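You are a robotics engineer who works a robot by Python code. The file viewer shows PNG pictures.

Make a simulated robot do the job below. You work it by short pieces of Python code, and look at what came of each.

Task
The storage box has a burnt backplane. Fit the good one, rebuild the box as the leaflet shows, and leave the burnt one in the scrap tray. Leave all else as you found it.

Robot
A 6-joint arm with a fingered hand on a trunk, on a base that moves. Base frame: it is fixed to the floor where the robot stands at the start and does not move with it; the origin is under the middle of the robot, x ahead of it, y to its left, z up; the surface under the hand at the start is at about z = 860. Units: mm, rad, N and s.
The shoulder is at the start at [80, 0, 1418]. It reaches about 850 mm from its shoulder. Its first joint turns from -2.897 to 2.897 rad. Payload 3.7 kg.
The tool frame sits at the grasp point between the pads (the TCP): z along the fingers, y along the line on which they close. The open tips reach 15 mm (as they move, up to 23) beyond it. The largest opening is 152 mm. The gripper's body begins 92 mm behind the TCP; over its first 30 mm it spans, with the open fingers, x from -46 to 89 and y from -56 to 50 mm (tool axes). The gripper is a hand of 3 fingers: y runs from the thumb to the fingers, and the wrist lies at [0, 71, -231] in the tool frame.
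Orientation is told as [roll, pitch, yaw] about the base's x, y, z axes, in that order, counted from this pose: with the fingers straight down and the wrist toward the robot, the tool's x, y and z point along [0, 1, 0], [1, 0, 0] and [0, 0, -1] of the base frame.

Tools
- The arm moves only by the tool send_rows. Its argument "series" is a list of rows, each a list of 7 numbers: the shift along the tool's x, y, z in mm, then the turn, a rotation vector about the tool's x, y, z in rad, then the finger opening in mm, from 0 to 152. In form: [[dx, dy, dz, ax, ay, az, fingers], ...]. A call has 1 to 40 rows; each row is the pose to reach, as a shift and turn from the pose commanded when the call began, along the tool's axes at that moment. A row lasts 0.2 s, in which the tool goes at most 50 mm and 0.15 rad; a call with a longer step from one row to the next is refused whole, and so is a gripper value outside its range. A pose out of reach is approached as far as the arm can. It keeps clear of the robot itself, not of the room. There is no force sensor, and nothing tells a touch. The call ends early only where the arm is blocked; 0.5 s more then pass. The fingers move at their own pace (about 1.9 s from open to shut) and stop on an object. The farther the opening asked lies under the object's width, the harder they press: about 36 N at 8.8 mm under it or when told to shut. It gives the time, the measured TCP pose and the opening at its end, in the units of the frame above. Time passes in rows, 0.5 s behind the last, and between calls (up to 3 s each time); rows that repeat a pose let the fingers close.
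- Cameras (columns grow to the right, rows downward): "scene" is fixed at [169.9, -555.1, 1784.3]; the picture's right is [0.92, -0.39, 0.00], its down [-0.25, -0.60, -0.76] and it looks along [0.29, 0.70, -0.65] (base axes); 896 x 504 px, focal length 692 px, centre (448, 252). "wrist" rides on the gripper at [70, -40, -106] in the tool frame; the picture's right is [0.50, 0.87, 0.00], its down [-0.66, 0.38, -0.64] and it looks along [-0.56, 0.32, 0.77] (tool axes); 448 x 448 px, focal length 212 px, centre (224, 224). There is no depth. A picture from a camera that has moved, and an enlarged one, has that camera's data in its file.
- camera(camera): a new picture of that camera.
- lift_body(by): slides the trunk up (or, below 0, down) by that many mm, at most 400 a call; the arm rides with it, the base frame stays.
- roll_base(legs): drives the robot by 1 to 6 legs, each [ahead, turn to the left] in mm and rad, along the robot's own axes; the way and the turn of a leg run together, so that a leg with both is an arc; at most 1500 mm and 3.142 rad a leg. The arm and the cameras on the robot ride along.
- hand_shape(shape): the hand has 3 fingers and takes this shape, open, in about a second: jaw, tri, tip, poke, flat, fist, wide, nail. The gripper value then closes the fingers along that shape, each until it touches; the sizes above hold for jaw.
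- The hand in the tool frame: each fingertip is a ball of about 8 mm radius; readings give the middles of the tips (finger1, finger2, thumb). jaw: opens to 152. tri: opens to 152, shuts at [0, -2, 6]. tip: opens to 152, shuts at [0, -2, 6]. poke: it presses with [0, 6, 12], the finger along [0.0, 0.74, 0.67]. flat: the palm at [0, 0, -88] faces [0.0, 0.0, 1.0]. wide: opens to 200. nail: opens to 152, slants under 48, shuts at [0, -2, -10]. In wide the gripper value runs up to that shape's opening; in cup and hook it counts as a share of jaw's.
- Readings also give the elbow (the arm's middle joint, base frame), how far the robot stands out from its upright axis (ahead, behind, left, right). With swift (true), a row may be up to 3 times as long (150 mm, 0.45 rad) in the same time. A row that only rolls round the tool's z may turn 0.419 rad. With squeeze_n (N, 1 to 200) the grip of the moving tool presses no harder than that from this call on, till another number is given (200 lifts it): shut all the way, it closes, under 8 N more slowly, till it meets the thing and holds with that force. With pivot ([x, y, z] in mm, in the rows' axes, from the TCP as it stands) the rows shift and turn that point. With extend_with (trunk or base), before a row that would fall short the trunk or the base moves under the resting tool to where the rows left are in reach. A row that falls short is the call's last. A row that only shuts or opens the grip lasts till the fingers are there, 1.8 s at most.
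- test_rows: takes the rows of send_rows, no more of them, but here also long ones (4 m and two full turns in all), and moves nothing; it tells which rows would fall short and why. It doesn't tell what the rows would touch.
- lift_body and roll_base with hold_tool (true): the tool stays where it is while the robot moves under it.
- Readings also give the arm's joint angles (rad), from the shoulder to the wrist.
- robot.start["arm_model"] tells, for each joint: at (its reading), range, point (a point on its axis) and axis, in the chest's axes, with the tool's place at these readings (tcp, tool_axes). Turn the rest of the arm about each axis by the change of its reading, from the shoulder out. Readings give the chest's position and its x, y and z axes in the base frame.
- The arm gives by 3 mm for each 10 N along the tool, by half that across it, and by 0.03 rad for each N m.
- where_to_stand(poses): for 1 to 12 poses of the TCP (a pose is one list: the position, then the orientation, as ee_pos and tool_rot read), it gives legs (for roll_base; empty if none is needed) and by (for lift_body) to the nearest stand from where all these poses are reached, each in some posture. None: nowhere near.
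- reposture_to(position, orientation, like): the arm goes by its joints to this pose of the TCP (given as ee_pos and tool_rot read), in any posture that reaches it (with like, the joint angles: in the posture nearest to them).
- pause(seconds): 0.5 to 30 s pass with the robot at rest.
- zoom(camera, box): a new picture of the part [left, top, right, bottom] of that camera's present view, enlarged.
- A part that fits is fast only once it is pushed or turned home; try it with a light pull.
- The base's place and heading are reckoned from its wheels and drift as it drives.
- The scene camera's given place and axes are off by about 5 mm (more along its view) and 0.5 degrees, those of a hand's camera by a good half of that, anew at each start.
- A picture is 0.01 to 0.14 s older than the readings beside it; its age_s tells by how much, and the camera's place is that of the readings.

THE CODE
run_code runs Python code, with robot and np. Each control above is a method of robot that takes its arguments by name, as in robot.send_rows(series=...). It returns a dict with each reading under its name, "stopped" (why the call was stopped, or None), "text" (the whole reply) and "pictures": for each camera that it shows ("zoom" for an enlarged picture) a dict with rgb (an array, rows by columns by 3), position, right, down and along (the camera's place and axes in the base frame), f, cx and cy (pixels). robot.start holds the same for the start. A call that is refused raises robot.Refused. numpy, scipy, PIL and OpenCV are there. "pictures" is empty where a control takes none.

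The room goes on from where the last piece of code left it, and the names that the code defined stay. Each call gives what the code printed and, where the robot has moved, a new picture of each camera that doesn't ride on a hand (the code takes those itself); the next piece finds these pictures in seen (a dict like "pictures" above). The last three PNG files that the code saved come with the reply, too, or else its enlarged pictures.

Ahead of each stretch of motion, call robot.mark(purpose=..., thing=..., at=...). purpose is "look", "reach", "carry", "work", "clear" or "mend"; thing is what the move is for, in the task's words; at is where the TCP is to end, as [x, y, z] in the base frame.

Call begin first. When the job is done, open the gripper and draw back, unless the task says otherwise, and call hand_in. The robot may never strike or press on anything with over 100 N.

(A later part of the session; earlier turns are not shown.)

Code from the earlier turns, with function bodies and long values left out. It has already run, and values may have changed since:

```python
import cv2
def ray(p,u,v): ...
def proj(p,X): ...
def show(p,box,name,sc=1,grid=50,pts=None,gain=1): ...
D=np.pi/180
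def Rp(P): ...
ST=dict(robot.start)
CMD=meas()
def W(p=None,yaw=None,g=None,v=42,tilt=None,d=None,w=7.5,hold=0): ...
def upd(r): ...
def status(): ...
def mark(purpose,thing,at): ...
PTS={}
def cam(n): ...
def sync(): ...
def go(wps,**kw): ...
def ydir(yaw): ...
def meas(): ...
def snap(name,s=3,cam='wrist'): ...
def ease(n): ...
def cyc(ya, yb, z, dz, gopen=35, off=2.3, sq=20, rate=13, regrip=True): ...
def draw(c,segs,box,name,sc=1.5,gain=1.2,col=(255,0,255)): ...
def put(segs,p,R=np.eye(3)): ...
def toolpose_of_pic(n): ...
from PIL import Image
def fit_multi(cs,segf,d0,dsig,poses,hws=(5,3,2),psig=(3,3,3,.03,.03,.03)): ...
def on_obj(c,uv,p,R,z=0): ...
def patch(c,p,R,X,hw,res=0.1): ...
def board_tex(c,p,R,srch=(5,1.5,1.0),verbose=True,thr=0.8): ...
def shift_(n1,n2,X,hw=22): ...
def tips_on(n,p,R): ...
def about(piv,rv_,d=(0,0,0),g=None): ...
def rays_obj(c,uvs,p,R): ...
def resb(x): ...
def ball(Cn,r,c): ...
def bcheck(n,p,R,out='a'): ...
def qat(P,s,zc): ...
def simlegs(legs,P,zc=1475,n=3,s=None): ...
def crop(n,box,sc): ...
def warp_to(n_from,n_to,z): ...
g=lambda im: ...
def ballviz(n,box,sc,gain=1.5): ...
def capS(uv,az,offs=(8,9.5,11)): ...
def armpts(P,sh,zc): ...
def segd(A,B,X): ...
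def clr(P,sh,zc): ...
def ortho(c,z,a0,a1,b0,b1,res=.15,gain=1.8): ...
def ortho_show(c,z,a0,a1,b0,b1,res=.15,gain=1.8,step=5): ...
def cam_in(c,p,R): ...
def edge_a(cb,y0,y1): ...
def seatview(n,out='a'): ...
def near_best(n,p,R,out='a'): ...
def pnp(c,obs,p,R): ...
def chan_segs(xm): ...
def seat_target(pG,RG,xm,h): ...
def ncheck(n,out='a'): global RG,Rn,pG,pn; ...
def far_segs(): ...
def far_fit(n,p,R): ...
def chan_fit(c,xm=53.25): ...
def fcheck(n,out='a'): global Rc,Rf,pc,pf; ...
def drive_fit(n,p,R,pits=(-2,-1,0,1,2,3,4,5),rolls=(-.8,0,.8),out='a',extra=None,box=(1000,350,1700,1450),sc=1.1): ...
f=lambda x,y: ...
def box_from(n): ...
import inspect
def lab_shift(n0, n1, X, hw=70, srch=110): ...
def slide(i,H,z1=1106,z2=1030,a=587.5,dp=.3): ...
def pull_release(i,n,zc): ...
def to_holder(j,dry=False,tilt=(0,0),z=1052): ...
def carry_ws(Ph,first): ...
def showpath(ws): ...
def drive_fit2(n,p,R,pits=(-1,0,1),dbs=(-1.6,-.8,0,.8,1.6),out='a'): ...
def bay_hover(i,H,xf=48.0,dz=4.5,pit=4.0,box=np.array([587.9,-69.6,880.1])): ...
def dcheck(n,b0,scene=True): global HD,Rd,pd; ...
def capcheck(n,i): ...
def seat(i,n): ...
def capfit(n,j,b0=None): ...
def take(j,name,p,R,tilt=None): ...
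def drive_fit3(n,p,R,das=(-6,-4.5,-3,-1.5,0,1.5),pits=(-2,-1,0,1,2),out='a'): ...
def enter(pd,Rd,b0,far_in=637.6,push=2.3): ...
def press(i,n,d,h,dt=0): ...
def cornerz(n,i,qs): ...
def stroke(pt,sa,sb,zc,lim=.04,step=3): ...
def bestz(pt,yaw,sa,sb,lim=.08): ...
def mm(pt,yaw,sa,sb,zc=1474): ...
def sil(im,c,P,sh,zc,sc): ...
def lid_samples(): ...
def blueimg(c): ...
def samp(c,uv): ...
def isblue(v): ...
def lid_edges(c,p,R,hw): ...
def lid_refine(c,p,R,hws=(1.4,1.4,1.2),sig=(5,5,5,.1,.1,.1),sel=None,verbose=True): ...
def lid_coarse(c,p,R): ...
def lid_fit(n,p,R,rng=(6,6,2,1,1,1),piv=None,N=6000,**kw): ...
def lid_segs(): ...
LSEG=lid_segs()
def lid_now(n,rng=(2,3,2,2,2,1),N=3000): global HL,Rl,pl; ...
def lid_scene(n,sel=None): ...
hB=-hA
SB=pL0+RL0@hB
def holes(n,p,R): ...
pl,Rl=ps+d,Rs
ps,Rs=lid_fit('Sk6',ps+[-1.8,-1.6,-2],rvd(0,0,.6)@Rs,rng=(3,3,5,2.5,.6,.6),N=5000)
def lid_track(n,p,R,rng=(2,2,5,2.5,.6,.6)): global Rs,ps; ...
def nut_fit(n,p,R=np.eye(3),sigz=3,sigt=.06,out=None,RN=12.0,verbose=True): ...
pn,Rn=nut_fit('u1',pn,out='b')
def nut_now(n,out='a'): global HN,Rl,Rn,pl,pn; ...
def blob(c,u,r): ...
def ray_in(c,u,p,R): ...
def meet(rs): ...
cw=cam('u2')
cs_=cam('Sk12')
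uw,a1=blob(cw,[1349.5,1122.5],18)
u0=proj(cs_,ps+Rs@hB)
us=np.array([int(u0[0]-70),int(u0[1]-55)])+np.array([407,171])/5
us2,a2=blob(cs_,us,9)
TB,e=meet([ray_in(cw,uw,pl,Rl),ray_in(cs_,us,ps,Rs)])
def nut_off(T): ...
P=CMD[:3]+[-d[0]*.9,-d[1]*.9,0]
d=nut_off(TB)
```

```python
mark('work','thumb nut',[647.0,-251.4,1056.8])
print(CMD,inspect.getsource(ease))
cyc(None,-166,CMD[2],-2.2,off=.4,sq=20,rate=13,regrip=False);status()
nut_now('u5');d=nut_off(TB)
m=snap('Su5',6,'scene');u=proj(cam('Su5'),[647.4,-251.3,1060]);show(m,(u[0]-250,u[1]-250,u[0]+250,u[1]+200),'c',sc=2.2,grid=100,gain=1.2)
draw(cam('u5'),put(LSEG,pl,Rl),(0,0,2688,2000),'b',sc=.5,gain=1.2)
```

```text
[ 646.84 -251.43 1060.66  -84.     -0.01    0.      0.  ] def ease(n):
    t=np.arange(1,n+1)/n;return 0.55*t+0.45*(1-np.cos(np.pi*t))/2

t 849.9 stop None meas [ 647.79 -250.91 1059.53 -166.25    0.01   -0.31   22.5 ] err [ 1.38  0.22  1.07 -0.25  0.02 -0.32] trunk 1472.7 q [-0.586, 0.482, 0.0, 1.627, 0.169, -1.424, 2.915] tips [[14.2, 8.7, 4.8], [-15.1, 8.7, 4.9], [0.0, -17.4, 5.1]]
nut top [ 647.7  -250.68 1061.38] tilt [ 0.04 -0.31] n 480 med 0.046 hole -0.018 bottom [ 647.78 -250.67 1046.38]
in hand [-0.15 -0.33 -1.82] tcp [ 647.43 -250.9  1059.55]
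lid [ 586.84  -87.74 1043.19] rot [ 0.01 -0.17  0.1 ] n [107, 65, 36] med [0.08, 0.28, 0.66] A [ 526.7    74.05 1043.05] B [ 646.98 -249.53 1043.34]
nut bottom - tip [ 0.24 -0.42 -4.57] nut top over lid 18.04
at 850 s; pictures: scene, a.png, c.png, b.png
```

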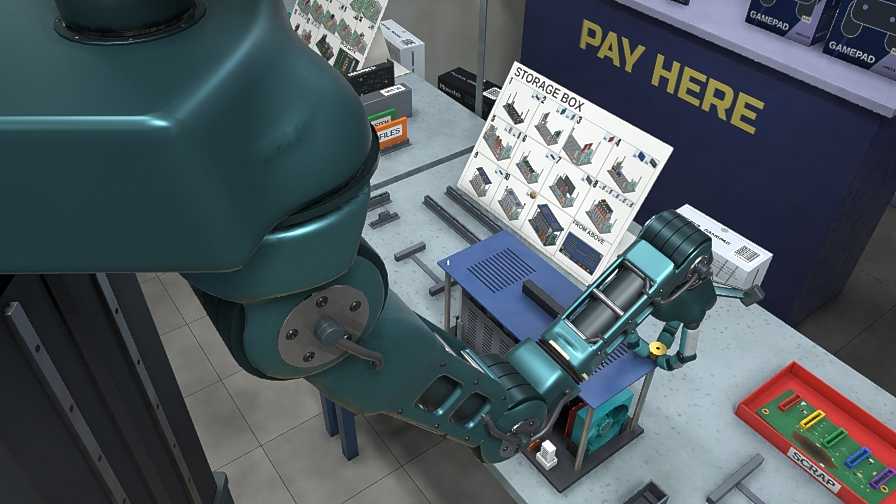

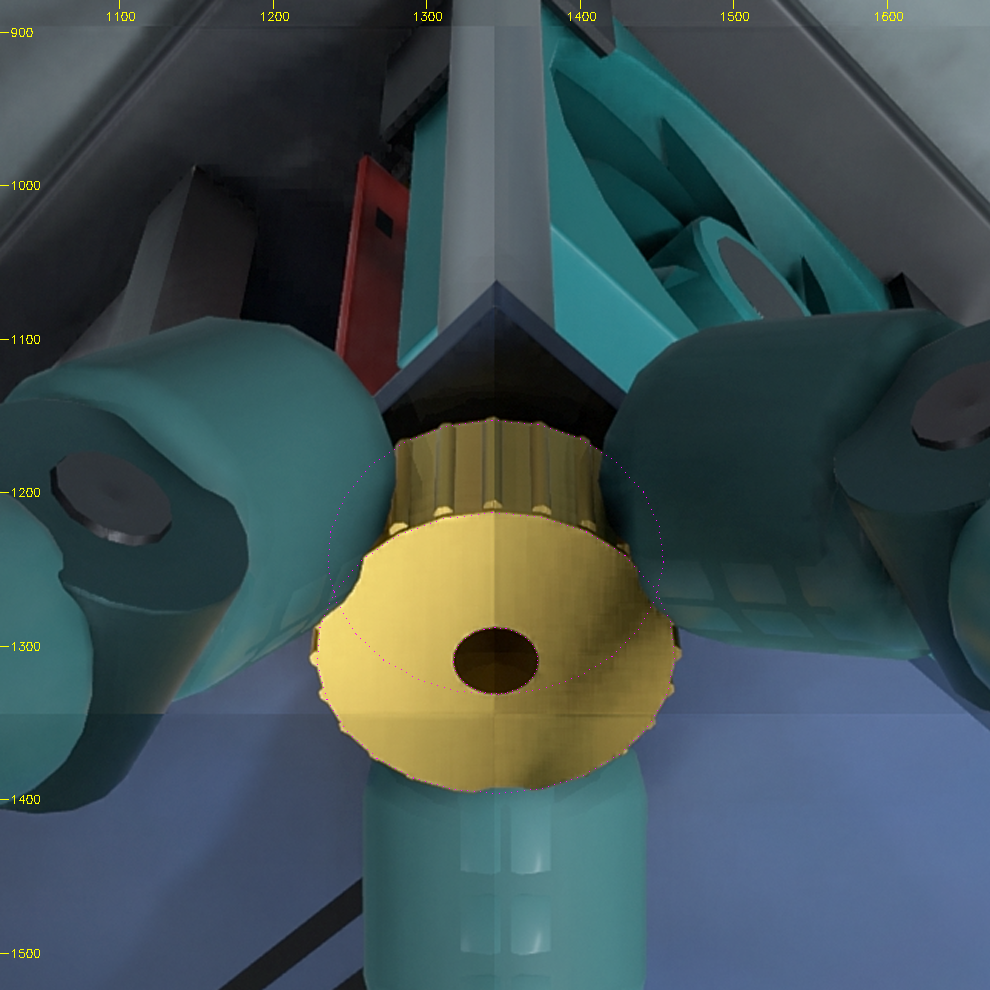

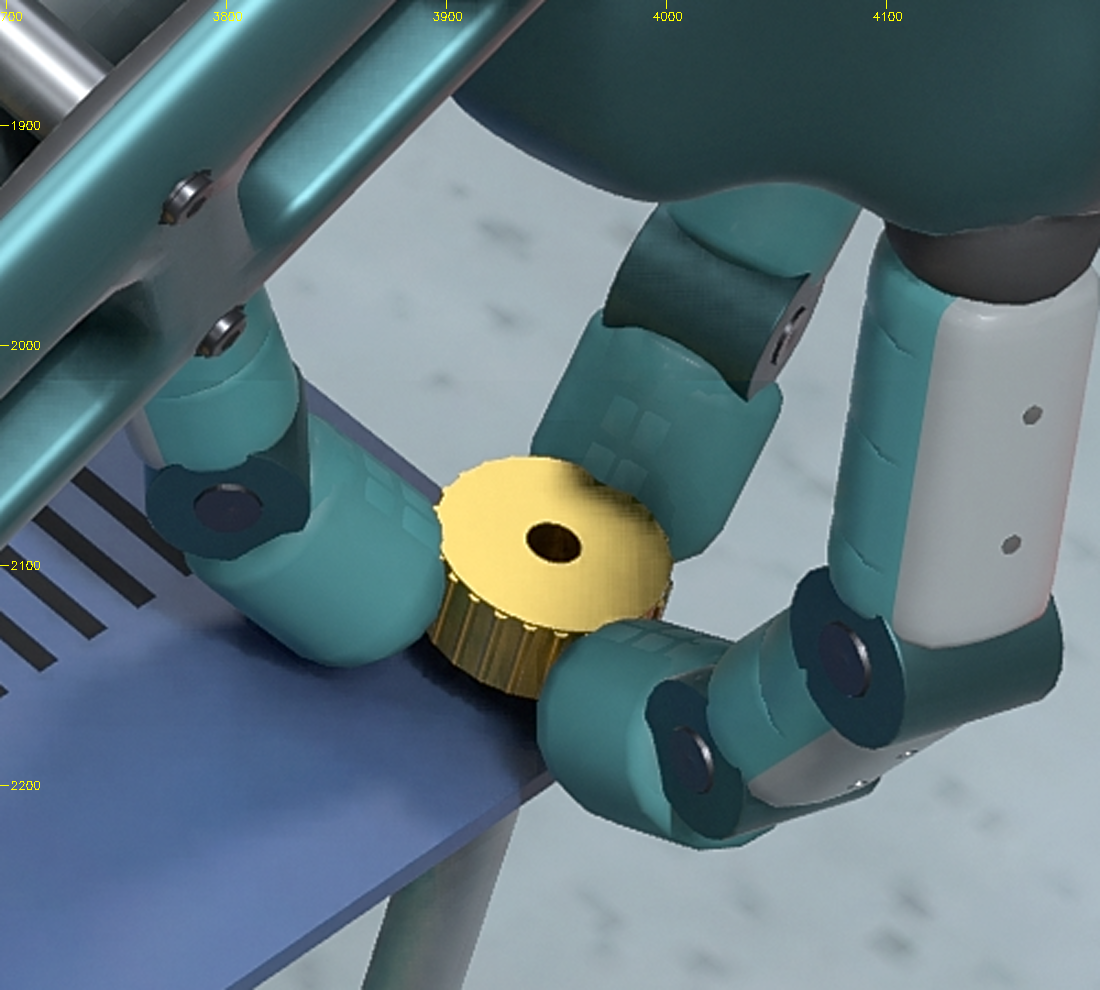

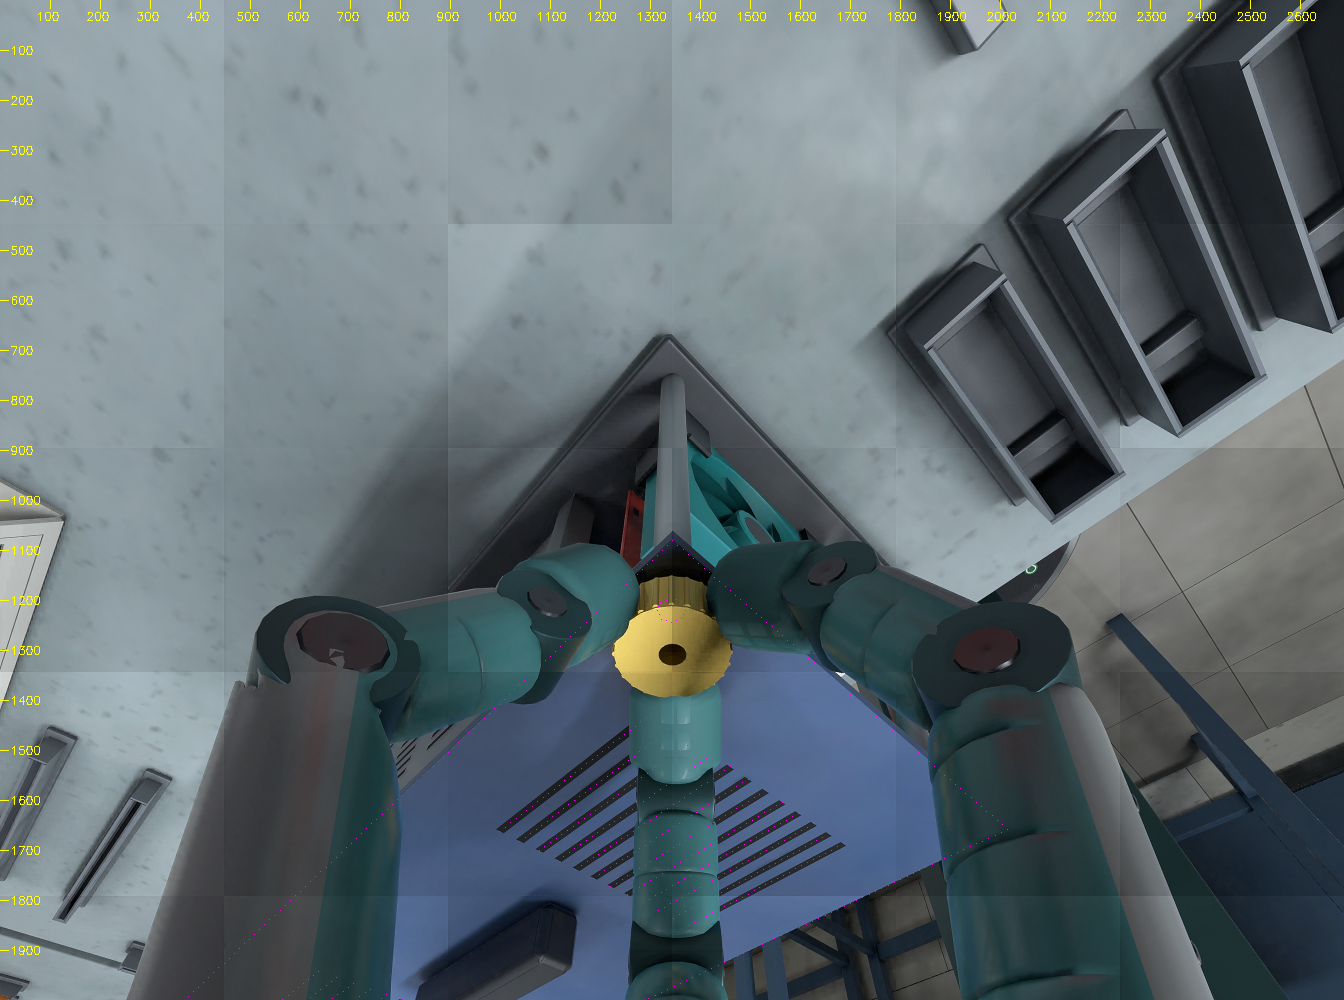

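```python
def nut_z(n,axis,z0):
    c=cam(n);u=proj(c,np.r_[axis[:2],z0]);r=int(4.2*c['f']/1000)+4;ui=np.round(u).astype(int)
    im=c['rgb'][ui[1]-r:ui[1]+r+1,ui[0]-r:ui[0]+r+1,0].astype(float);hi=np.percentile(im,75);lo=np.percentile(im,3);w=np.clip((hi*.8-im)/(hi*.8-lo)*1.6,0,1)
    nn,lab=cv2.connectedComponents((w>.2).astype(np.uint8));k=np.bincount(lab[r-6:r+7,r-6:r+7].ravel(),minlength=2)[1:].argmax()+1;w=w*(lab==k)
    yy,xx=np.mgrid[:2*r+1,:2*r+1];q=np.array([(w*xx).sum(),(w*yy).sum()])/w.sum()+ui-r+.5
    o,d=ray(c,*q);t=((axis[:2]-o[:2])@d[:2])/(d[:2]@d[:2]);X=o+t*d;return X[2],np.linalg.norm(X[:2]-axis[:2])
def scene_patch(n,X,half=56):
    # a sharp scene picture of just this part, kept as a whole-size picture
    return snap(n,6,'scene')
AXB=np.array(PTS['n_B']);AXA=np.array(PTS['n_A'])
ZB0=nut_z('S0',AXB,1058.3);ZA0=nut_z('S0',AXA,1058.3);print('start',ZB0,ZA0,'now',nut_z('Su5',AXB,1061.4))
turned=82
for k in range(5):
    cyc(-82,-167,1059.6,-.6,gopen=34,off=.4,sq=20,rate=13);turned+=85
    snap('Su6',6,'scene');print(k,turned,np.round(nut_z('Su6',AXB,1061.4-turned/450),2),(meas()-CMD)[:6].round(1),np.linalg.norm(np.array(ST['fingertips'])[:,:2],axis=1).round(1),ST['t'])
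nut_now('u6');d=nut_off(TB)
```

```text
start (np.float64(1058.2163094256262), np.float64(0.27633063429246696)) (np.float64(1058.1171404334987), np.float64(0.22835766506856336)) now (np.float64(1061.2106596119418), np.float64(0.13576704679163945))
0 167 [1061.01    0.12] [ 1.3  1.  -0.6  0.2  0.  -0.1] [16.9 17.9 17.8] 855.5
1 252 [1060.8     0.14] [ 0.5  1.6 -0.9 -0.3  0.3 -0. ] [16.5 17.6 17.8] 861.0
2 337 [1060.62    0.13] [ 1.2 -0.6 -0.3 -0.2  0.2 -0.1] [16.9 18.2 17.4] 866.5
3 422 [1060.42    0.14] [ 1.3 -0.9 -0.7 -0.  -0.  -0.2] [16.9 17.6 17.4] 872.0
4 507 [1060.24    0.13] [-0.7 -2.3 -0.4 -0.4  0.2  0.3] [15.7 17.6 19.4] 877.7
nut top [ 647.41 -251.82 1060.88] tilt [ 0.05 -0.06] n 480 med 0.038 hole -0.022 bottom [ 647.42 -251.81 1045.88]
in hand [-0.82 -1.77 -2.09] tcp [ 645.85 -253.   1058.79]
lid [ 586.01  -89.06 1043.82] rot [-0.    0.    0.28] n [108, 67, 36] med [0.08, 0.27, 0.47] A [ 525.37   72.54 1043.81] B [ 646.65 -250.67 1043.82]
nut bottom - tip [ 0.18 -0.43 -5.56] nut top over lid 17.05
at 878 s; pictures: scene, a.png
```

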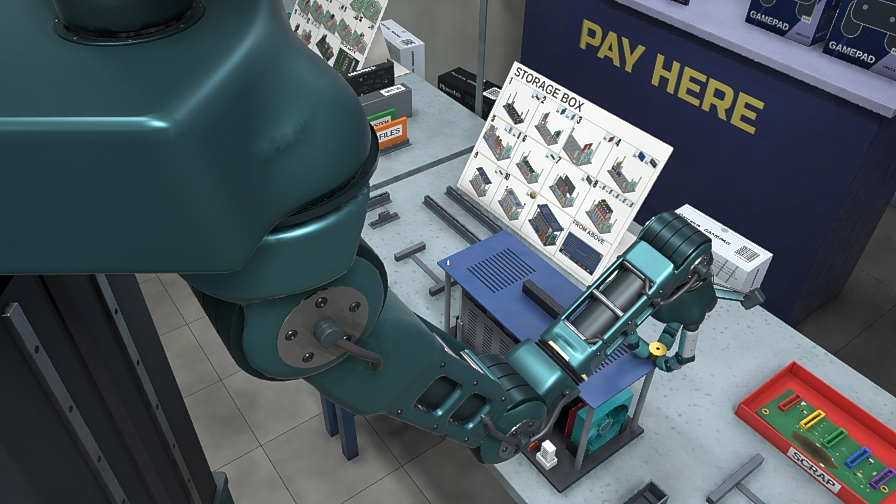

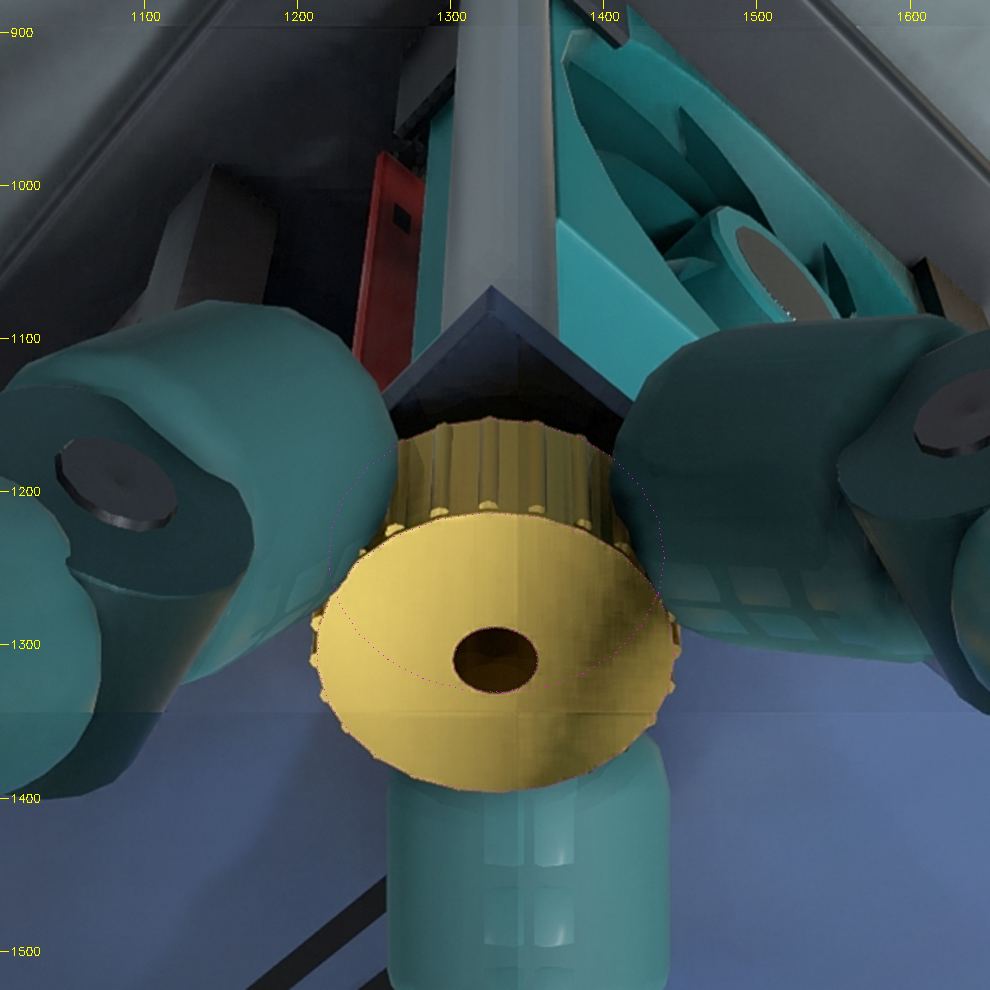

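```python
def cycn(n,ya,yb,z,dz,shift=(0,0),gopen=34,off=.4,sq=20,rate=14,hold=0,yend=None):
    y0=CMD[3];z0=CMD[2];C=CMD[:3]-off*ydir(y0);rows=[];st=Rp(CMD).T@np.r_[shift,0]
    def row(y,zz,g,f=1): rows.append([float(st[0]*f),float(st[1]*f),float(z0-zz),0,0,float(-(y-y0)*D),float(g)])
    y=y0;zz=z0
    for k in range(n):
        f0=0 if k==0 else 1;ye=yend if (yend is not None and k==n-1) else yb
        row(y,zz,gopen,f0)
        for e in ease(int(np.ceil(abs(ya-y)/(rate+2)))): row(y+(ya-y)*e,zz+(z-zz)*min(1,e*3),gopen,f0+(1-f0)*e)
        row(ya,z,0)
        for e in ease(int(np.ceil(abs(ye-ya)/rate))): row(ya+(ye-ya)*e,z+dz*min(1,e*3),0)
        y=ye;zz=z+dz
    for k in range(hold): row(y,zz,0)
    r=robot.send_rows(series=rows,pivot=[0,-off,0],squeeze_n=sq);upd(r)
    CMD[:]=[*(C+np.r_[shift,0]+off*ydir(y))[:2],zz,y,CMD[4],CMD[5],0]
    if r['stopped']: print('STOPPED',r['text']);sync();status();raise RuntimeError('stopped')
def centre_shift(n,top):
    snap(n,6);p,R=nut_fit(n,top+(toolpose_of_pic(n)[0]-CMD[:3])*[0,0,0],verbose=False);x,Rt_=toolpose_of_pic(n);e=(p+.4*ydir(CMD[3])-x)[:2];return e,p[2]-x[2]
sync();print(CMD)
e=(pn+.4*ydir(CMD[3])-toolpose_of_pic('u6')[0])[:2];print(e)
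for k in range(4):
    cycn(2,-82,-167,1059.6,-.5,shift=np.where(np.abs(e)>1,e*.5,0));turned+=170
    snap('Su6',6,'scene');zn=nut_z('Su6',AXB,1061.4-turned/440);e,h=centre_shift('u7',np.r_[AXB[:2],zn[0]])
    print(k,turned,np.round(zn,2),'e',e.round(1),'top-tcp %.1f'%h,(meas()-CMD)[:6].round(1),np.linalg.norm(np.array(ST['fingertips'])[:,:2],axis=1).round(1),ST['t'])
    assert np.abs(e).max()<3.5
nut_now('u7');d=nut_off(TB)
```

```text
[ 646.4  -251.04 1058.96 -167.     -0.01    0.02    0.  ]
[1.17 1.09]
0 677 [1059.88    0.13] e [-0.3 -0.6] top-tcp 1.4 [-0.2 -0.1 -1.9 -0.4  0.2  0.1] [17.  16.7 18.1] 888.0
1 847 [1059.49    0.13] e [-0.7 -0. ] top-tcp 0.1 [ 0.1 -0.5  0.2  0.1  0.1  0.1] [17.  17.4 17. ] 897.8
2 1017 [1059.12    0.12] e [-0.3  0. ] top-tcp 0.9 [ 0.1 -0.8 -0.5  0.1  0.1 -0.1] [17.  17.4 18. ] 908.3
3 1187 [1058.74    0.13] e [-1.1 -1.3] top-tcp 0.4 [ 0.5  0.3 -0.9 -0.3  0.  -0.1] [18.6 16.9 16.2] 918.5
nut top [ 647.04 -251.34 1058.58] tilt [-0.03  0.08] n 460 med 0.050 hole -0.018 bottom [ 647.01 -251.34 1043.58]
in hand [ 1.03  0.95 -0.39] tcp [ 647.73 -250.13 1058.19]
lid [ 585.84  -88.58 1043.05] rot [-0.04  0.11  0.21] n [114, 67, 39] med [0.09, 0.32, 0.5] A [ 525.4    73.1  1043.06] B [ 646.28 -250.26 1043.04]
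nut bottom - tip [ 0.14 -0.37 -7.08] nut top over lid 15.54
at 919 s; pictures: scene, a.png
```

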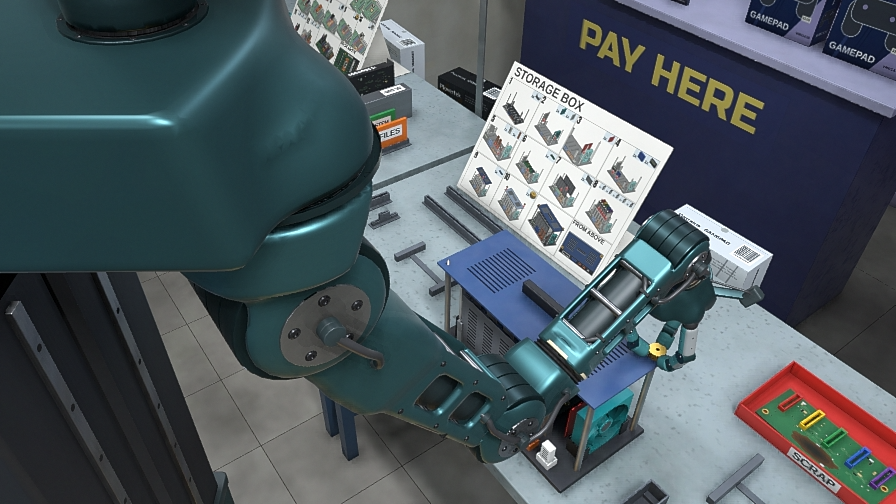

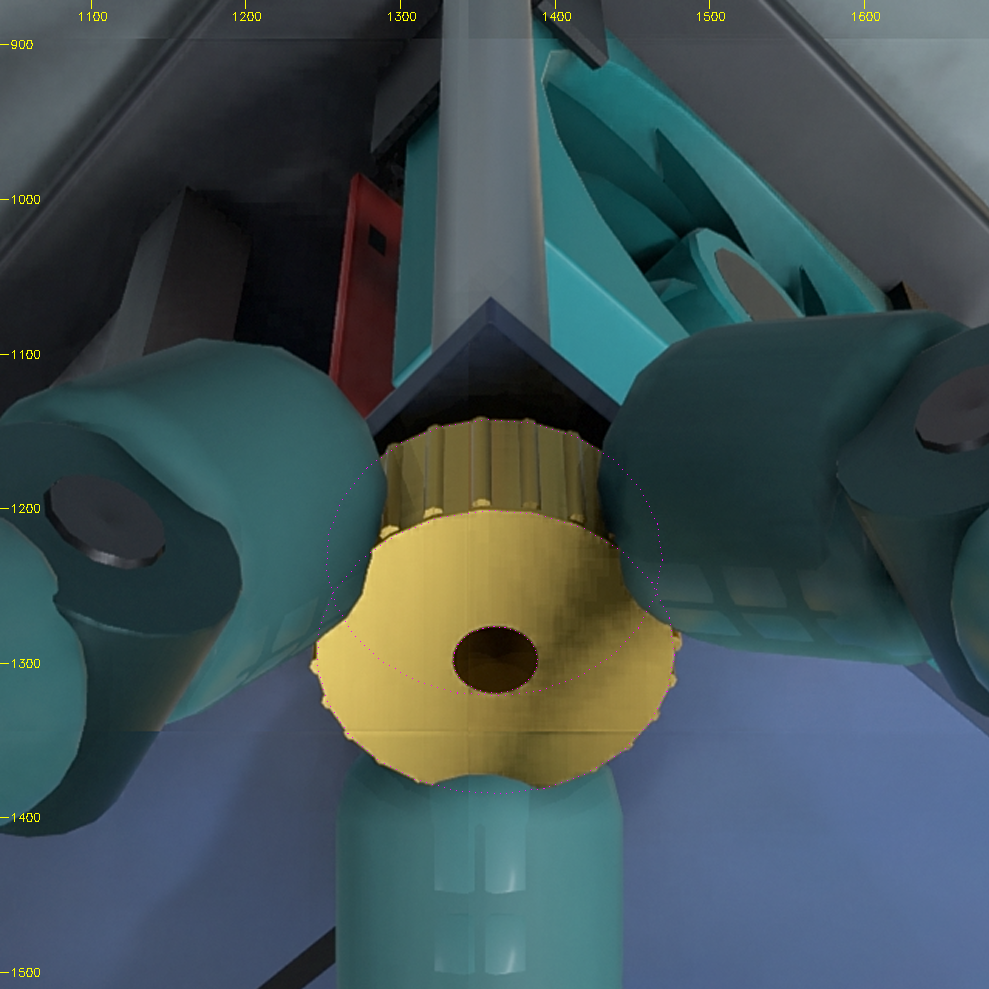

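```python
def knurl(n,p,R=np.eye(3)):
    c=cam(n);th=np.arange(0,360,.5)*D;U_=np.c_[np.cos(th),np.sin(th),0*th];v=samp(c,proj(c,(U_*12.25)@R.T+p-[0,0,.25]))[:,0]
    cd=c['position']-p;k=(U_[:,:2]@cd[:2])/np.linalg.norm(cd[:2])>np.cos(28*D);z=((v[k]-v[k].mean())*np.exp(24j*th[k])).sum()
    return float(np.angle(z)/D/24%15),float(abs(z)/np.abs(v[k]-v[k].mean()).sum())
print('start',knurl('S0',np.r_[AXB[:2],1058.3]),'now',knurl('u7',pn))
cycn(2,-82,-167,1059.5,-.4,shift=np.where(np.abs(e)>1,e*.5,0));turned+=170
snap('Su8',6,'scene');zn=nut_z('Su8',AXB,1058.4);print(turned,zn);status()
nut_now('u8');d=nut_off(TB);print(knurl('u8',pn))
```

```text
start (1.2553972485034082, 0.757287944038893) now (2.105714614426869, 0.5272851542677286)
1357 (np.float64(1058.375483702771), np.float64(0.13988536022824094))
t 928.2 stop None meas [ 646.49 -248.92 1057.89 -167.2     0.22   -0.28   19.9 ] err [ 0.05  2.21 -1.21 -0.2   0.23 -0.3 ] trunk 1472.7 q [-0.592, 0.475, 0.0, 1.634, 0.159, -1.421, 2.936] tips [[16.4, 8.7, 5.8], [-14.8, 8.3, 5.2], [0.2, -18.3, 5.8]]
nut top [ 647.09 -250.51 1058.12] tilt [ 0.02 -0.11] n 480 med 0.048 hole -0.018 bottom [ 647.11 -250.51 1043.12]
in hand [ 1.52 -0.21 -0.19] tcp [ 646.55 -249.07 1057.94]
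lid [ 586.19  -87.53 1042.85] rot [ 0.02 -0.06  0.09] n [114, 66, 37] med [0.09, 0.24, 0.56] A [ 526.08   74.27 1042.84] B [ 646.31 -249.33 1042.86]
nut bottom - tip [ 0.23 -0.46 -7.35] nut top over lid 15.27
(3.1706463748274625, 0.5457332135816563)
at 928 s; pictures: scene, a.png
```

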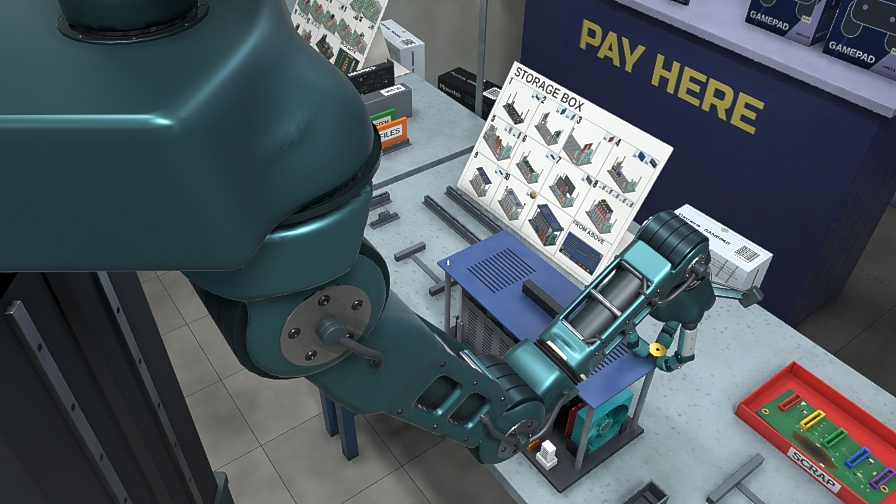

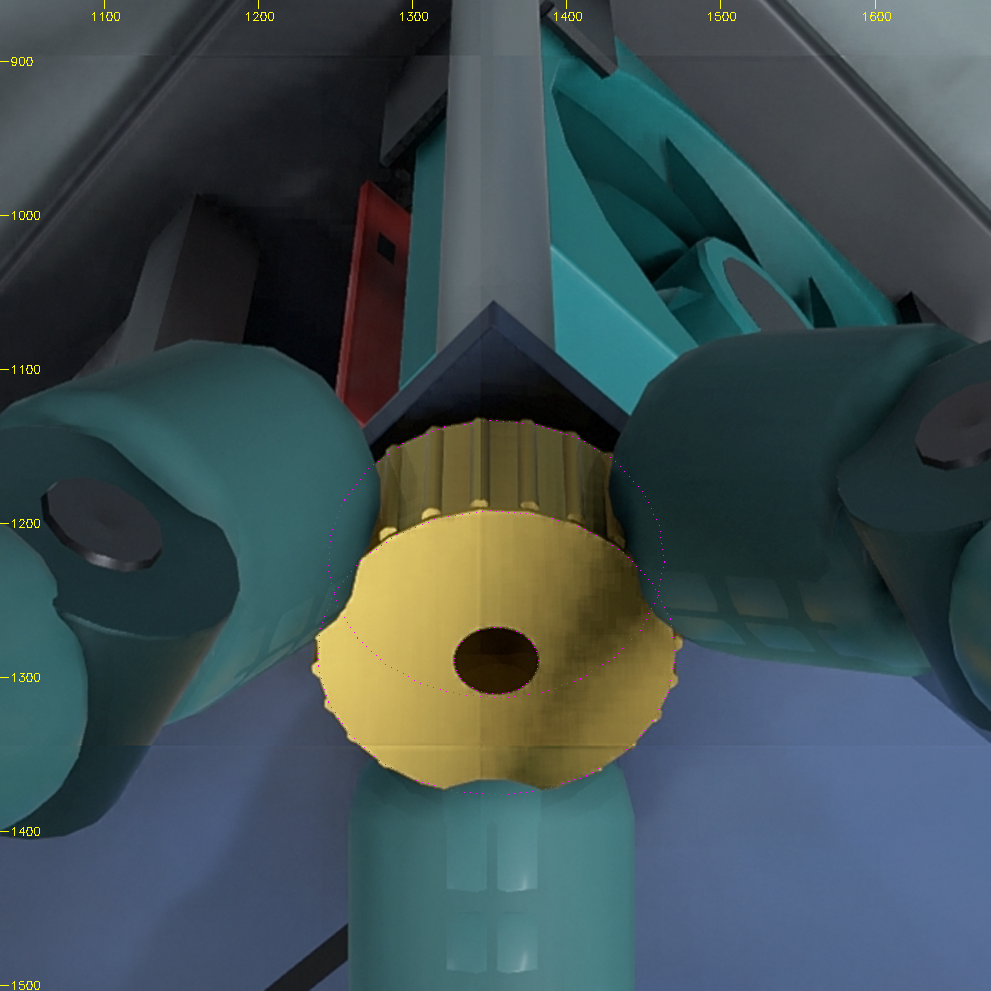

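```python
e=(pn+.4*ydir(CMD[3])-toolpose_of_pic('u8')[0])[:2]
cycn(1,-82,-167,1060.0,-.3,shift=np.where(np.abs(e)>1,e*.5,0),sq=25,rate=9,hold=1);turned+=85
snap('Su9',6,'scene');zn=nut_z('Su9',AXB,1058.3);print(turned,zn);status()
nut_now('u9');d=nut_off(TB);print(knurl('u9',pn),knurl('Su8',np.r_[AXB[:2],1058.4]),knurl('Su9',np.r_[AXB[:2],1058.3]))
```

```text
1442 (np.float64(1058.2065175116663), np.float64(0.14115305530444297))
t 934.5 stop None meas [ 645.7  -250.52 1059.6  -166.78    0.19   -0.     20.1 ] err [-0.73  1.38 -0.1   0.22  0.2  -0.02] trunk 1473.0 q [-0.588, 0.48, 0.0, 1.63, 0.164, -1.428, 2.927] tips [[15.3, 8.7, 5.8], [-14.0, 7.1, 5.3], [0.0, -18.8, 5.6]]
nut top [ 646.89 -250.62 1058.51] tilt [ 0.12 -0.01] n 435 med 0.049 hole -0.021 bottom [ 646.89 -250.59 1043.51]
in hand [ 0.59 -1.06  1.09] tcp [ 645.72 -250.29 1059.6 ]
lid [ 585.7   -87.87 1043.51] rot [-0.01  0.01  0.22] n [106, 66, 35] med [0.08, 0.24, 0.52] A [ 525.23   73.81 1043.5 ] B [ 646.16 -249.54 1043.52]
nut bottom - tip [ 0.14 -0.34 -7.63] nut top over lid 14.99
(10.989737927220332, 0.6459892192025168) (3.4958083475180834, 0.7174244554426374) (12.078941583378421, 0.6235601392160467)
at 935 s; pictures: scene, a.png
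```

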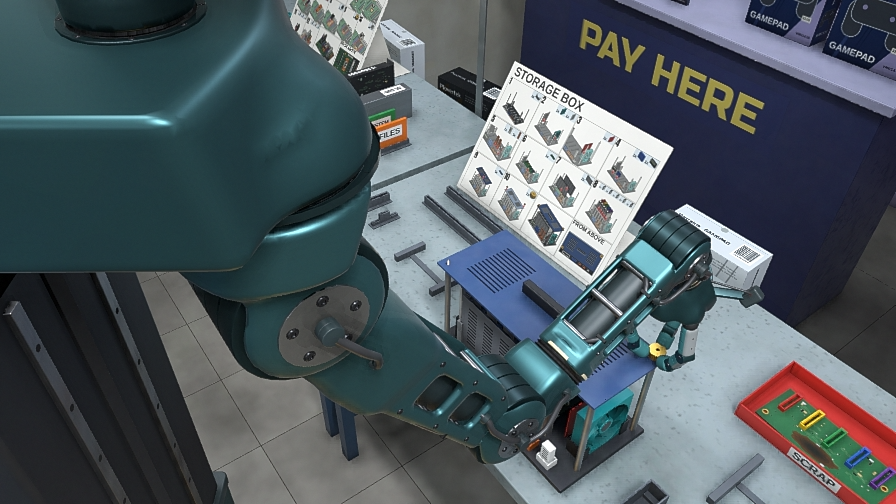

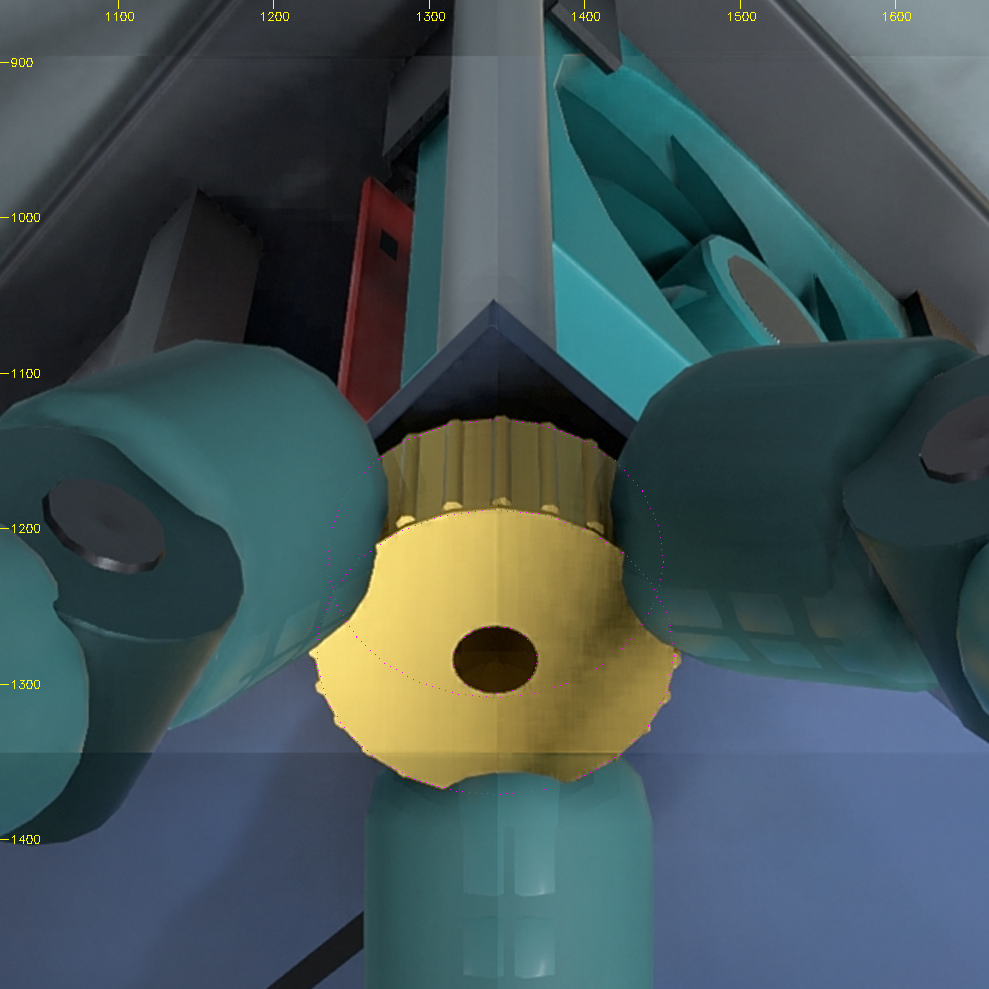

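```python
e=(pn+.4*ydir(CMD[3])-toolpose_of_pic('u9')[0])[:2]
cycn(1,-130,-167,1059.4,-.3,shift=np.where(np.abs(e)>1,e*.5,0),sq=25,rate=7,hold=1)
snap('Su10',6,'scene');zn=nut_z('Su10',AXB,1058.3);print(zn);status()
nut_now('u10');d=nut_off(TB);print(knurl('u10',pn),knurl('Su10',np.r_[AXB[:2],1058.3]))
```

```text
(np.float64(1058.146018118404), np.float64(0.14200969038040398))
t 939.6 stop None meas [ 646.51 -250.77 1059.11 -167.08    0.14   -0.08   21.9 ] err [ 0.07  1.13  0.01 -0.08  0.15 -0.1 ] trunk 1472.8 q [-0.59, 0.476, 0.0, 1.634, 0.159, -1.426, 2.932] tips [[13.6, 8.3, 5.3], [-13.8, 8.3, 5.1], [0.4, -18.9, 4.5]]
nut top [ 647.86 -250.66 1058.55] tilt [ 0.09 -0.02] n 430 med 0.048 hole -0.022 bottom [ 647.87 -250.63 1043.55]
in hand [ 0.15 -1.35  0.49] tcp [ 646.52 -250.81 1059.04]
lid [ 587.2   -87.62 1043.47] rot [-0.02  0.04  0.02] n [106, 68, 36] med [0.1, 0.25, 0.58] A [ 527.3    74.26 1043.46] B [ 647.09 -249.51 1043.48]
nut bottom - tip [ 0.18 -0.41 -7.55] nut top over lid 15.07
(9.607338628735814, 0.6674394814016248) (10.77565812205686, 0.5837938274181245)
at 940 s; pictures: scene, a.png
```

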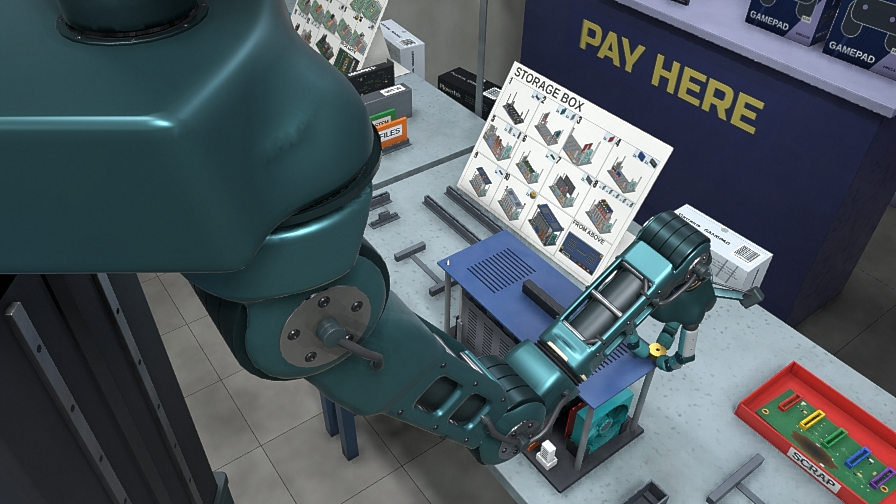

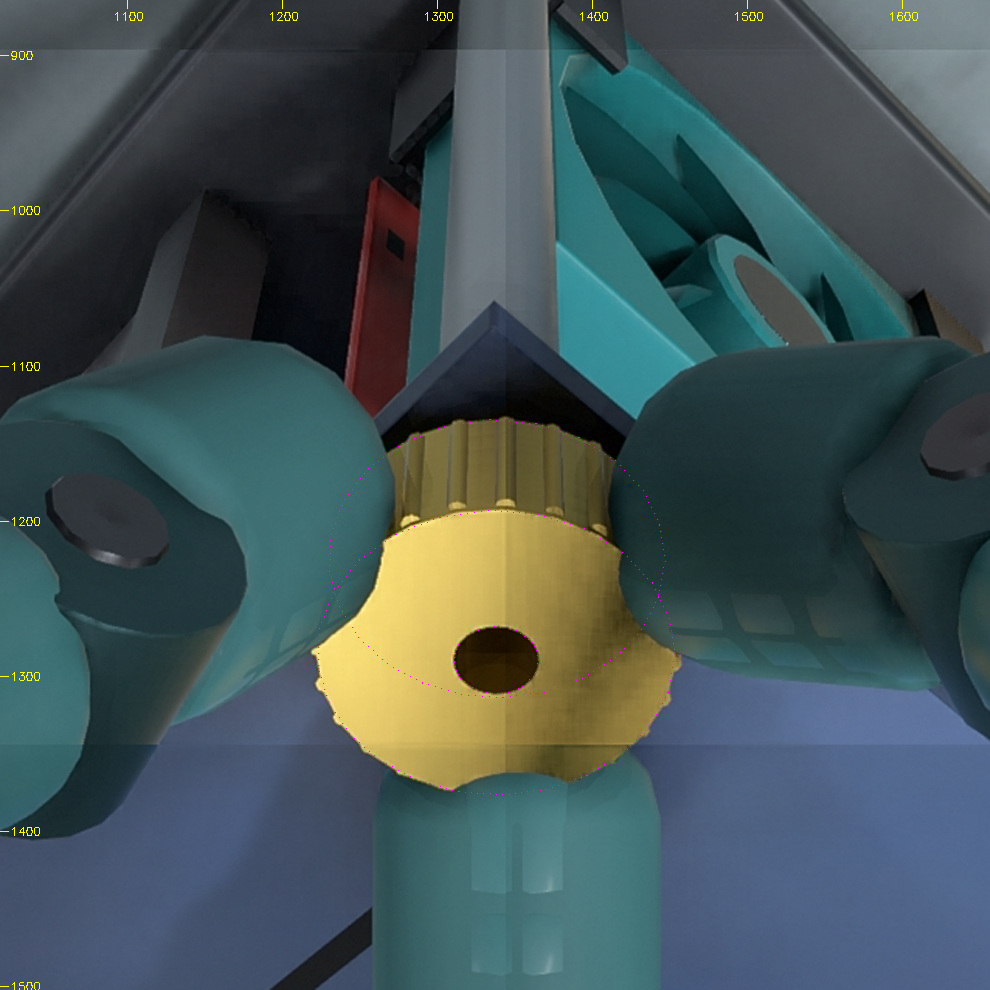

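```python
e=(pn+.4*ydir(CMD[3])-toolpose_of_pic('u10')[0])[:2]
cycn(1,-142,-167,1059.0,-.2,shift=np.where(np.abs(e)>1,e*.5,0),sq=25,rate=6,hold=1)
snap('Su11',6,'scene');zn=nut_z('Su11',AXB,1058.3);print(zn);status()
nut_now('u11');d=nut_off(TB);print(knurl('u11',pn),knurl('Su11',np.r_[AXB[:2],1058.3]))
ims=[]
for n in ('S0x','Su9','Su10','Su11'):
    c=cam(n);u=proj(c,np.r_[AXB[:2],1058.3]).round().astype(int);ims.append(cv2.resize(c['rgb'][u[1]-60:u[1]+90,u[0]-70:u[0]+70],None,fx=3,fy=3,interpolation=cv2.INTER_CUBIC))
Image.fromarray(np.hstack(ims)).save('b.png')
```

```text
(np.float64(1058.109159314999), np.float64(0.13294996299314416))
t 944.2 stop None meas [ 646.74 -250.67 1058.44 -166.96    0.15   -0.2    20.2 ] err [ 0.31  1.23 -0.36  0.04  0.16 -0.22] trunk 1471.7 q [-0.588, 0.476, 0.0, 1.634, 0.162, -1.424, 2.929] tips [[13.6, 8.3, 5.3], [-14.8, 8.5, 4.3], [-0.4, -18.4, 7.3]]
nut top [ 647.32 -250.12 1057.78] tilt [ 0.21 -0.06] n 429 med 0.043 hole -0.020 bottom [ 647.34 -250.07 1042.78]
in hand [-0.25 -0.6   0.66] tcp [ 646.79 -250.51 1058.44]
lid [ 586.35  -87.33 1042.95] rot [ 0.04 -0.04  0.16] n [105, 65, 32] med [0.16, 0.18, 0.43] A [ 526.05   74.4  1043.03] B [ 646.66 -249.06 1042.86]
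nut bottom - tip [ 0.09 -0.29 -7.7 ] nut top over lid 14.92
(0.4036619479023172, 0.6373355643346272) (1.2782882520806707, 0.7420034551915287)
at 944 s; pictures: scene, a.png, b.png
```

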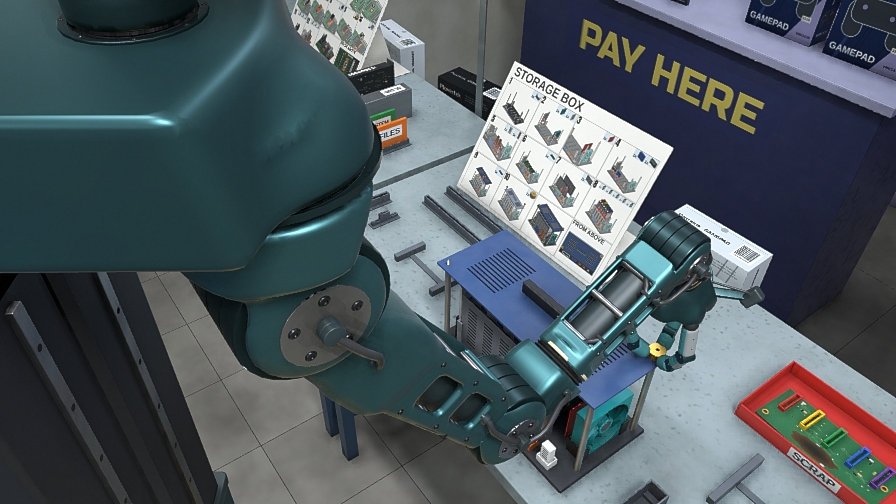

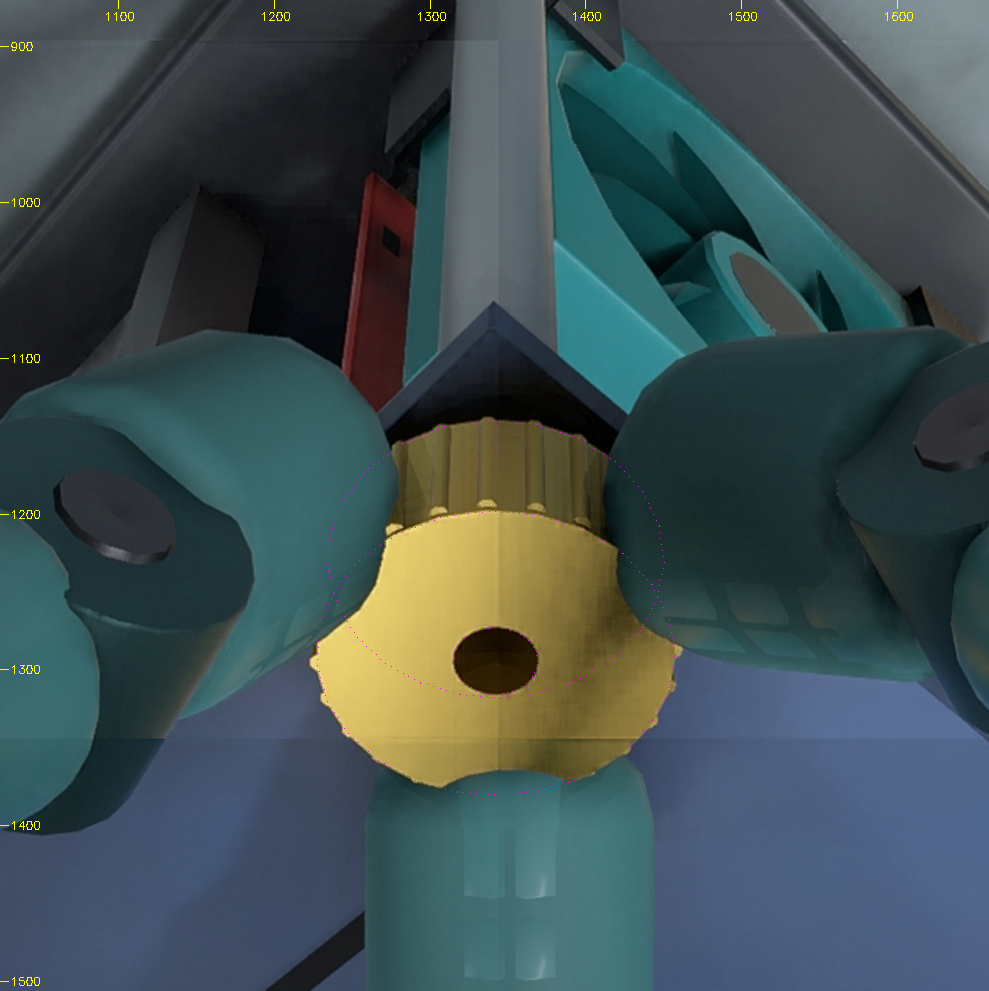

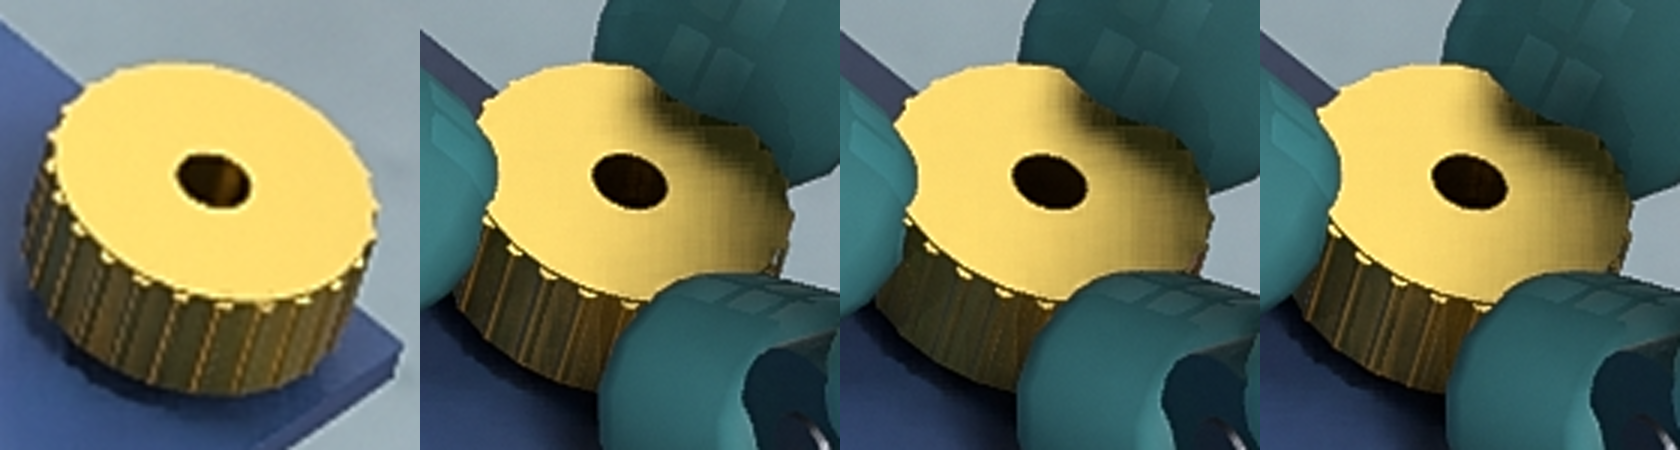

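```python
e=(pn+.4*ydir(CMD[3])-toolpose_of_pic('u11')[0])[:2]
cycn(1,-115,-167,1059.2,-.2,shift=np.where(np.abs(e)>1,e*.5,0),sq=25,rate=8,hold=1)
snap('Su12',6,'scene');zn=nut_z('Su12',AXB,1058.3);print(zn);status()
nut_now('u12');d=nut_off(TB);print(knurl('u12',pn),knurl('Su12',np.r_[AXB[:2],1058.3]))
```

```text
(np.float64(1058.0650898318618), np.float64(0.1389462336074241))
t 949.9 stop None meas [ 645.07 -249.6  1058.86 -167.06   -0.09   -0.04   22.7 ] err [-1.36  2.3  -0.14 -0.06 -0.07 -0.06] trunk 1472.4 q [-0.592, 0.478, 0.0, 1.63, 0.155, -1.426, 2.932] tips [[16.0, 8.2, 5.3], [-12.7, 7.8, 5.0], [-0.4, -19.4, 5.2]]
nut top [ 647.18 -250.58 1057.93] tilt [ 0.02 -0.06] n 429 med 0.041 hole -0.022 bottom [ 647.2  -250.57 1042.93]
in hand [ 1.22 -1.78  0.71] tcp [ 645.17 -249.78 1058.63]
lid [ 586.06  -87.71 1042.89] rot [ 0.02 -0.02  0.19] n [107, 67, 40] med [0.15, 0.23, 0.44] A [ 525.67   73.99 1042.91] B [ 646.46 -249.41 1042.88]
nut bottom - tip [ 0.15 -0.45 -7.57] nut top over lid 15.05
(11.914876432590951, 0.5930746065712444) (12.410700808074669, 0.47899693038353675)
at 950 s; pictures: scene, a.png
```

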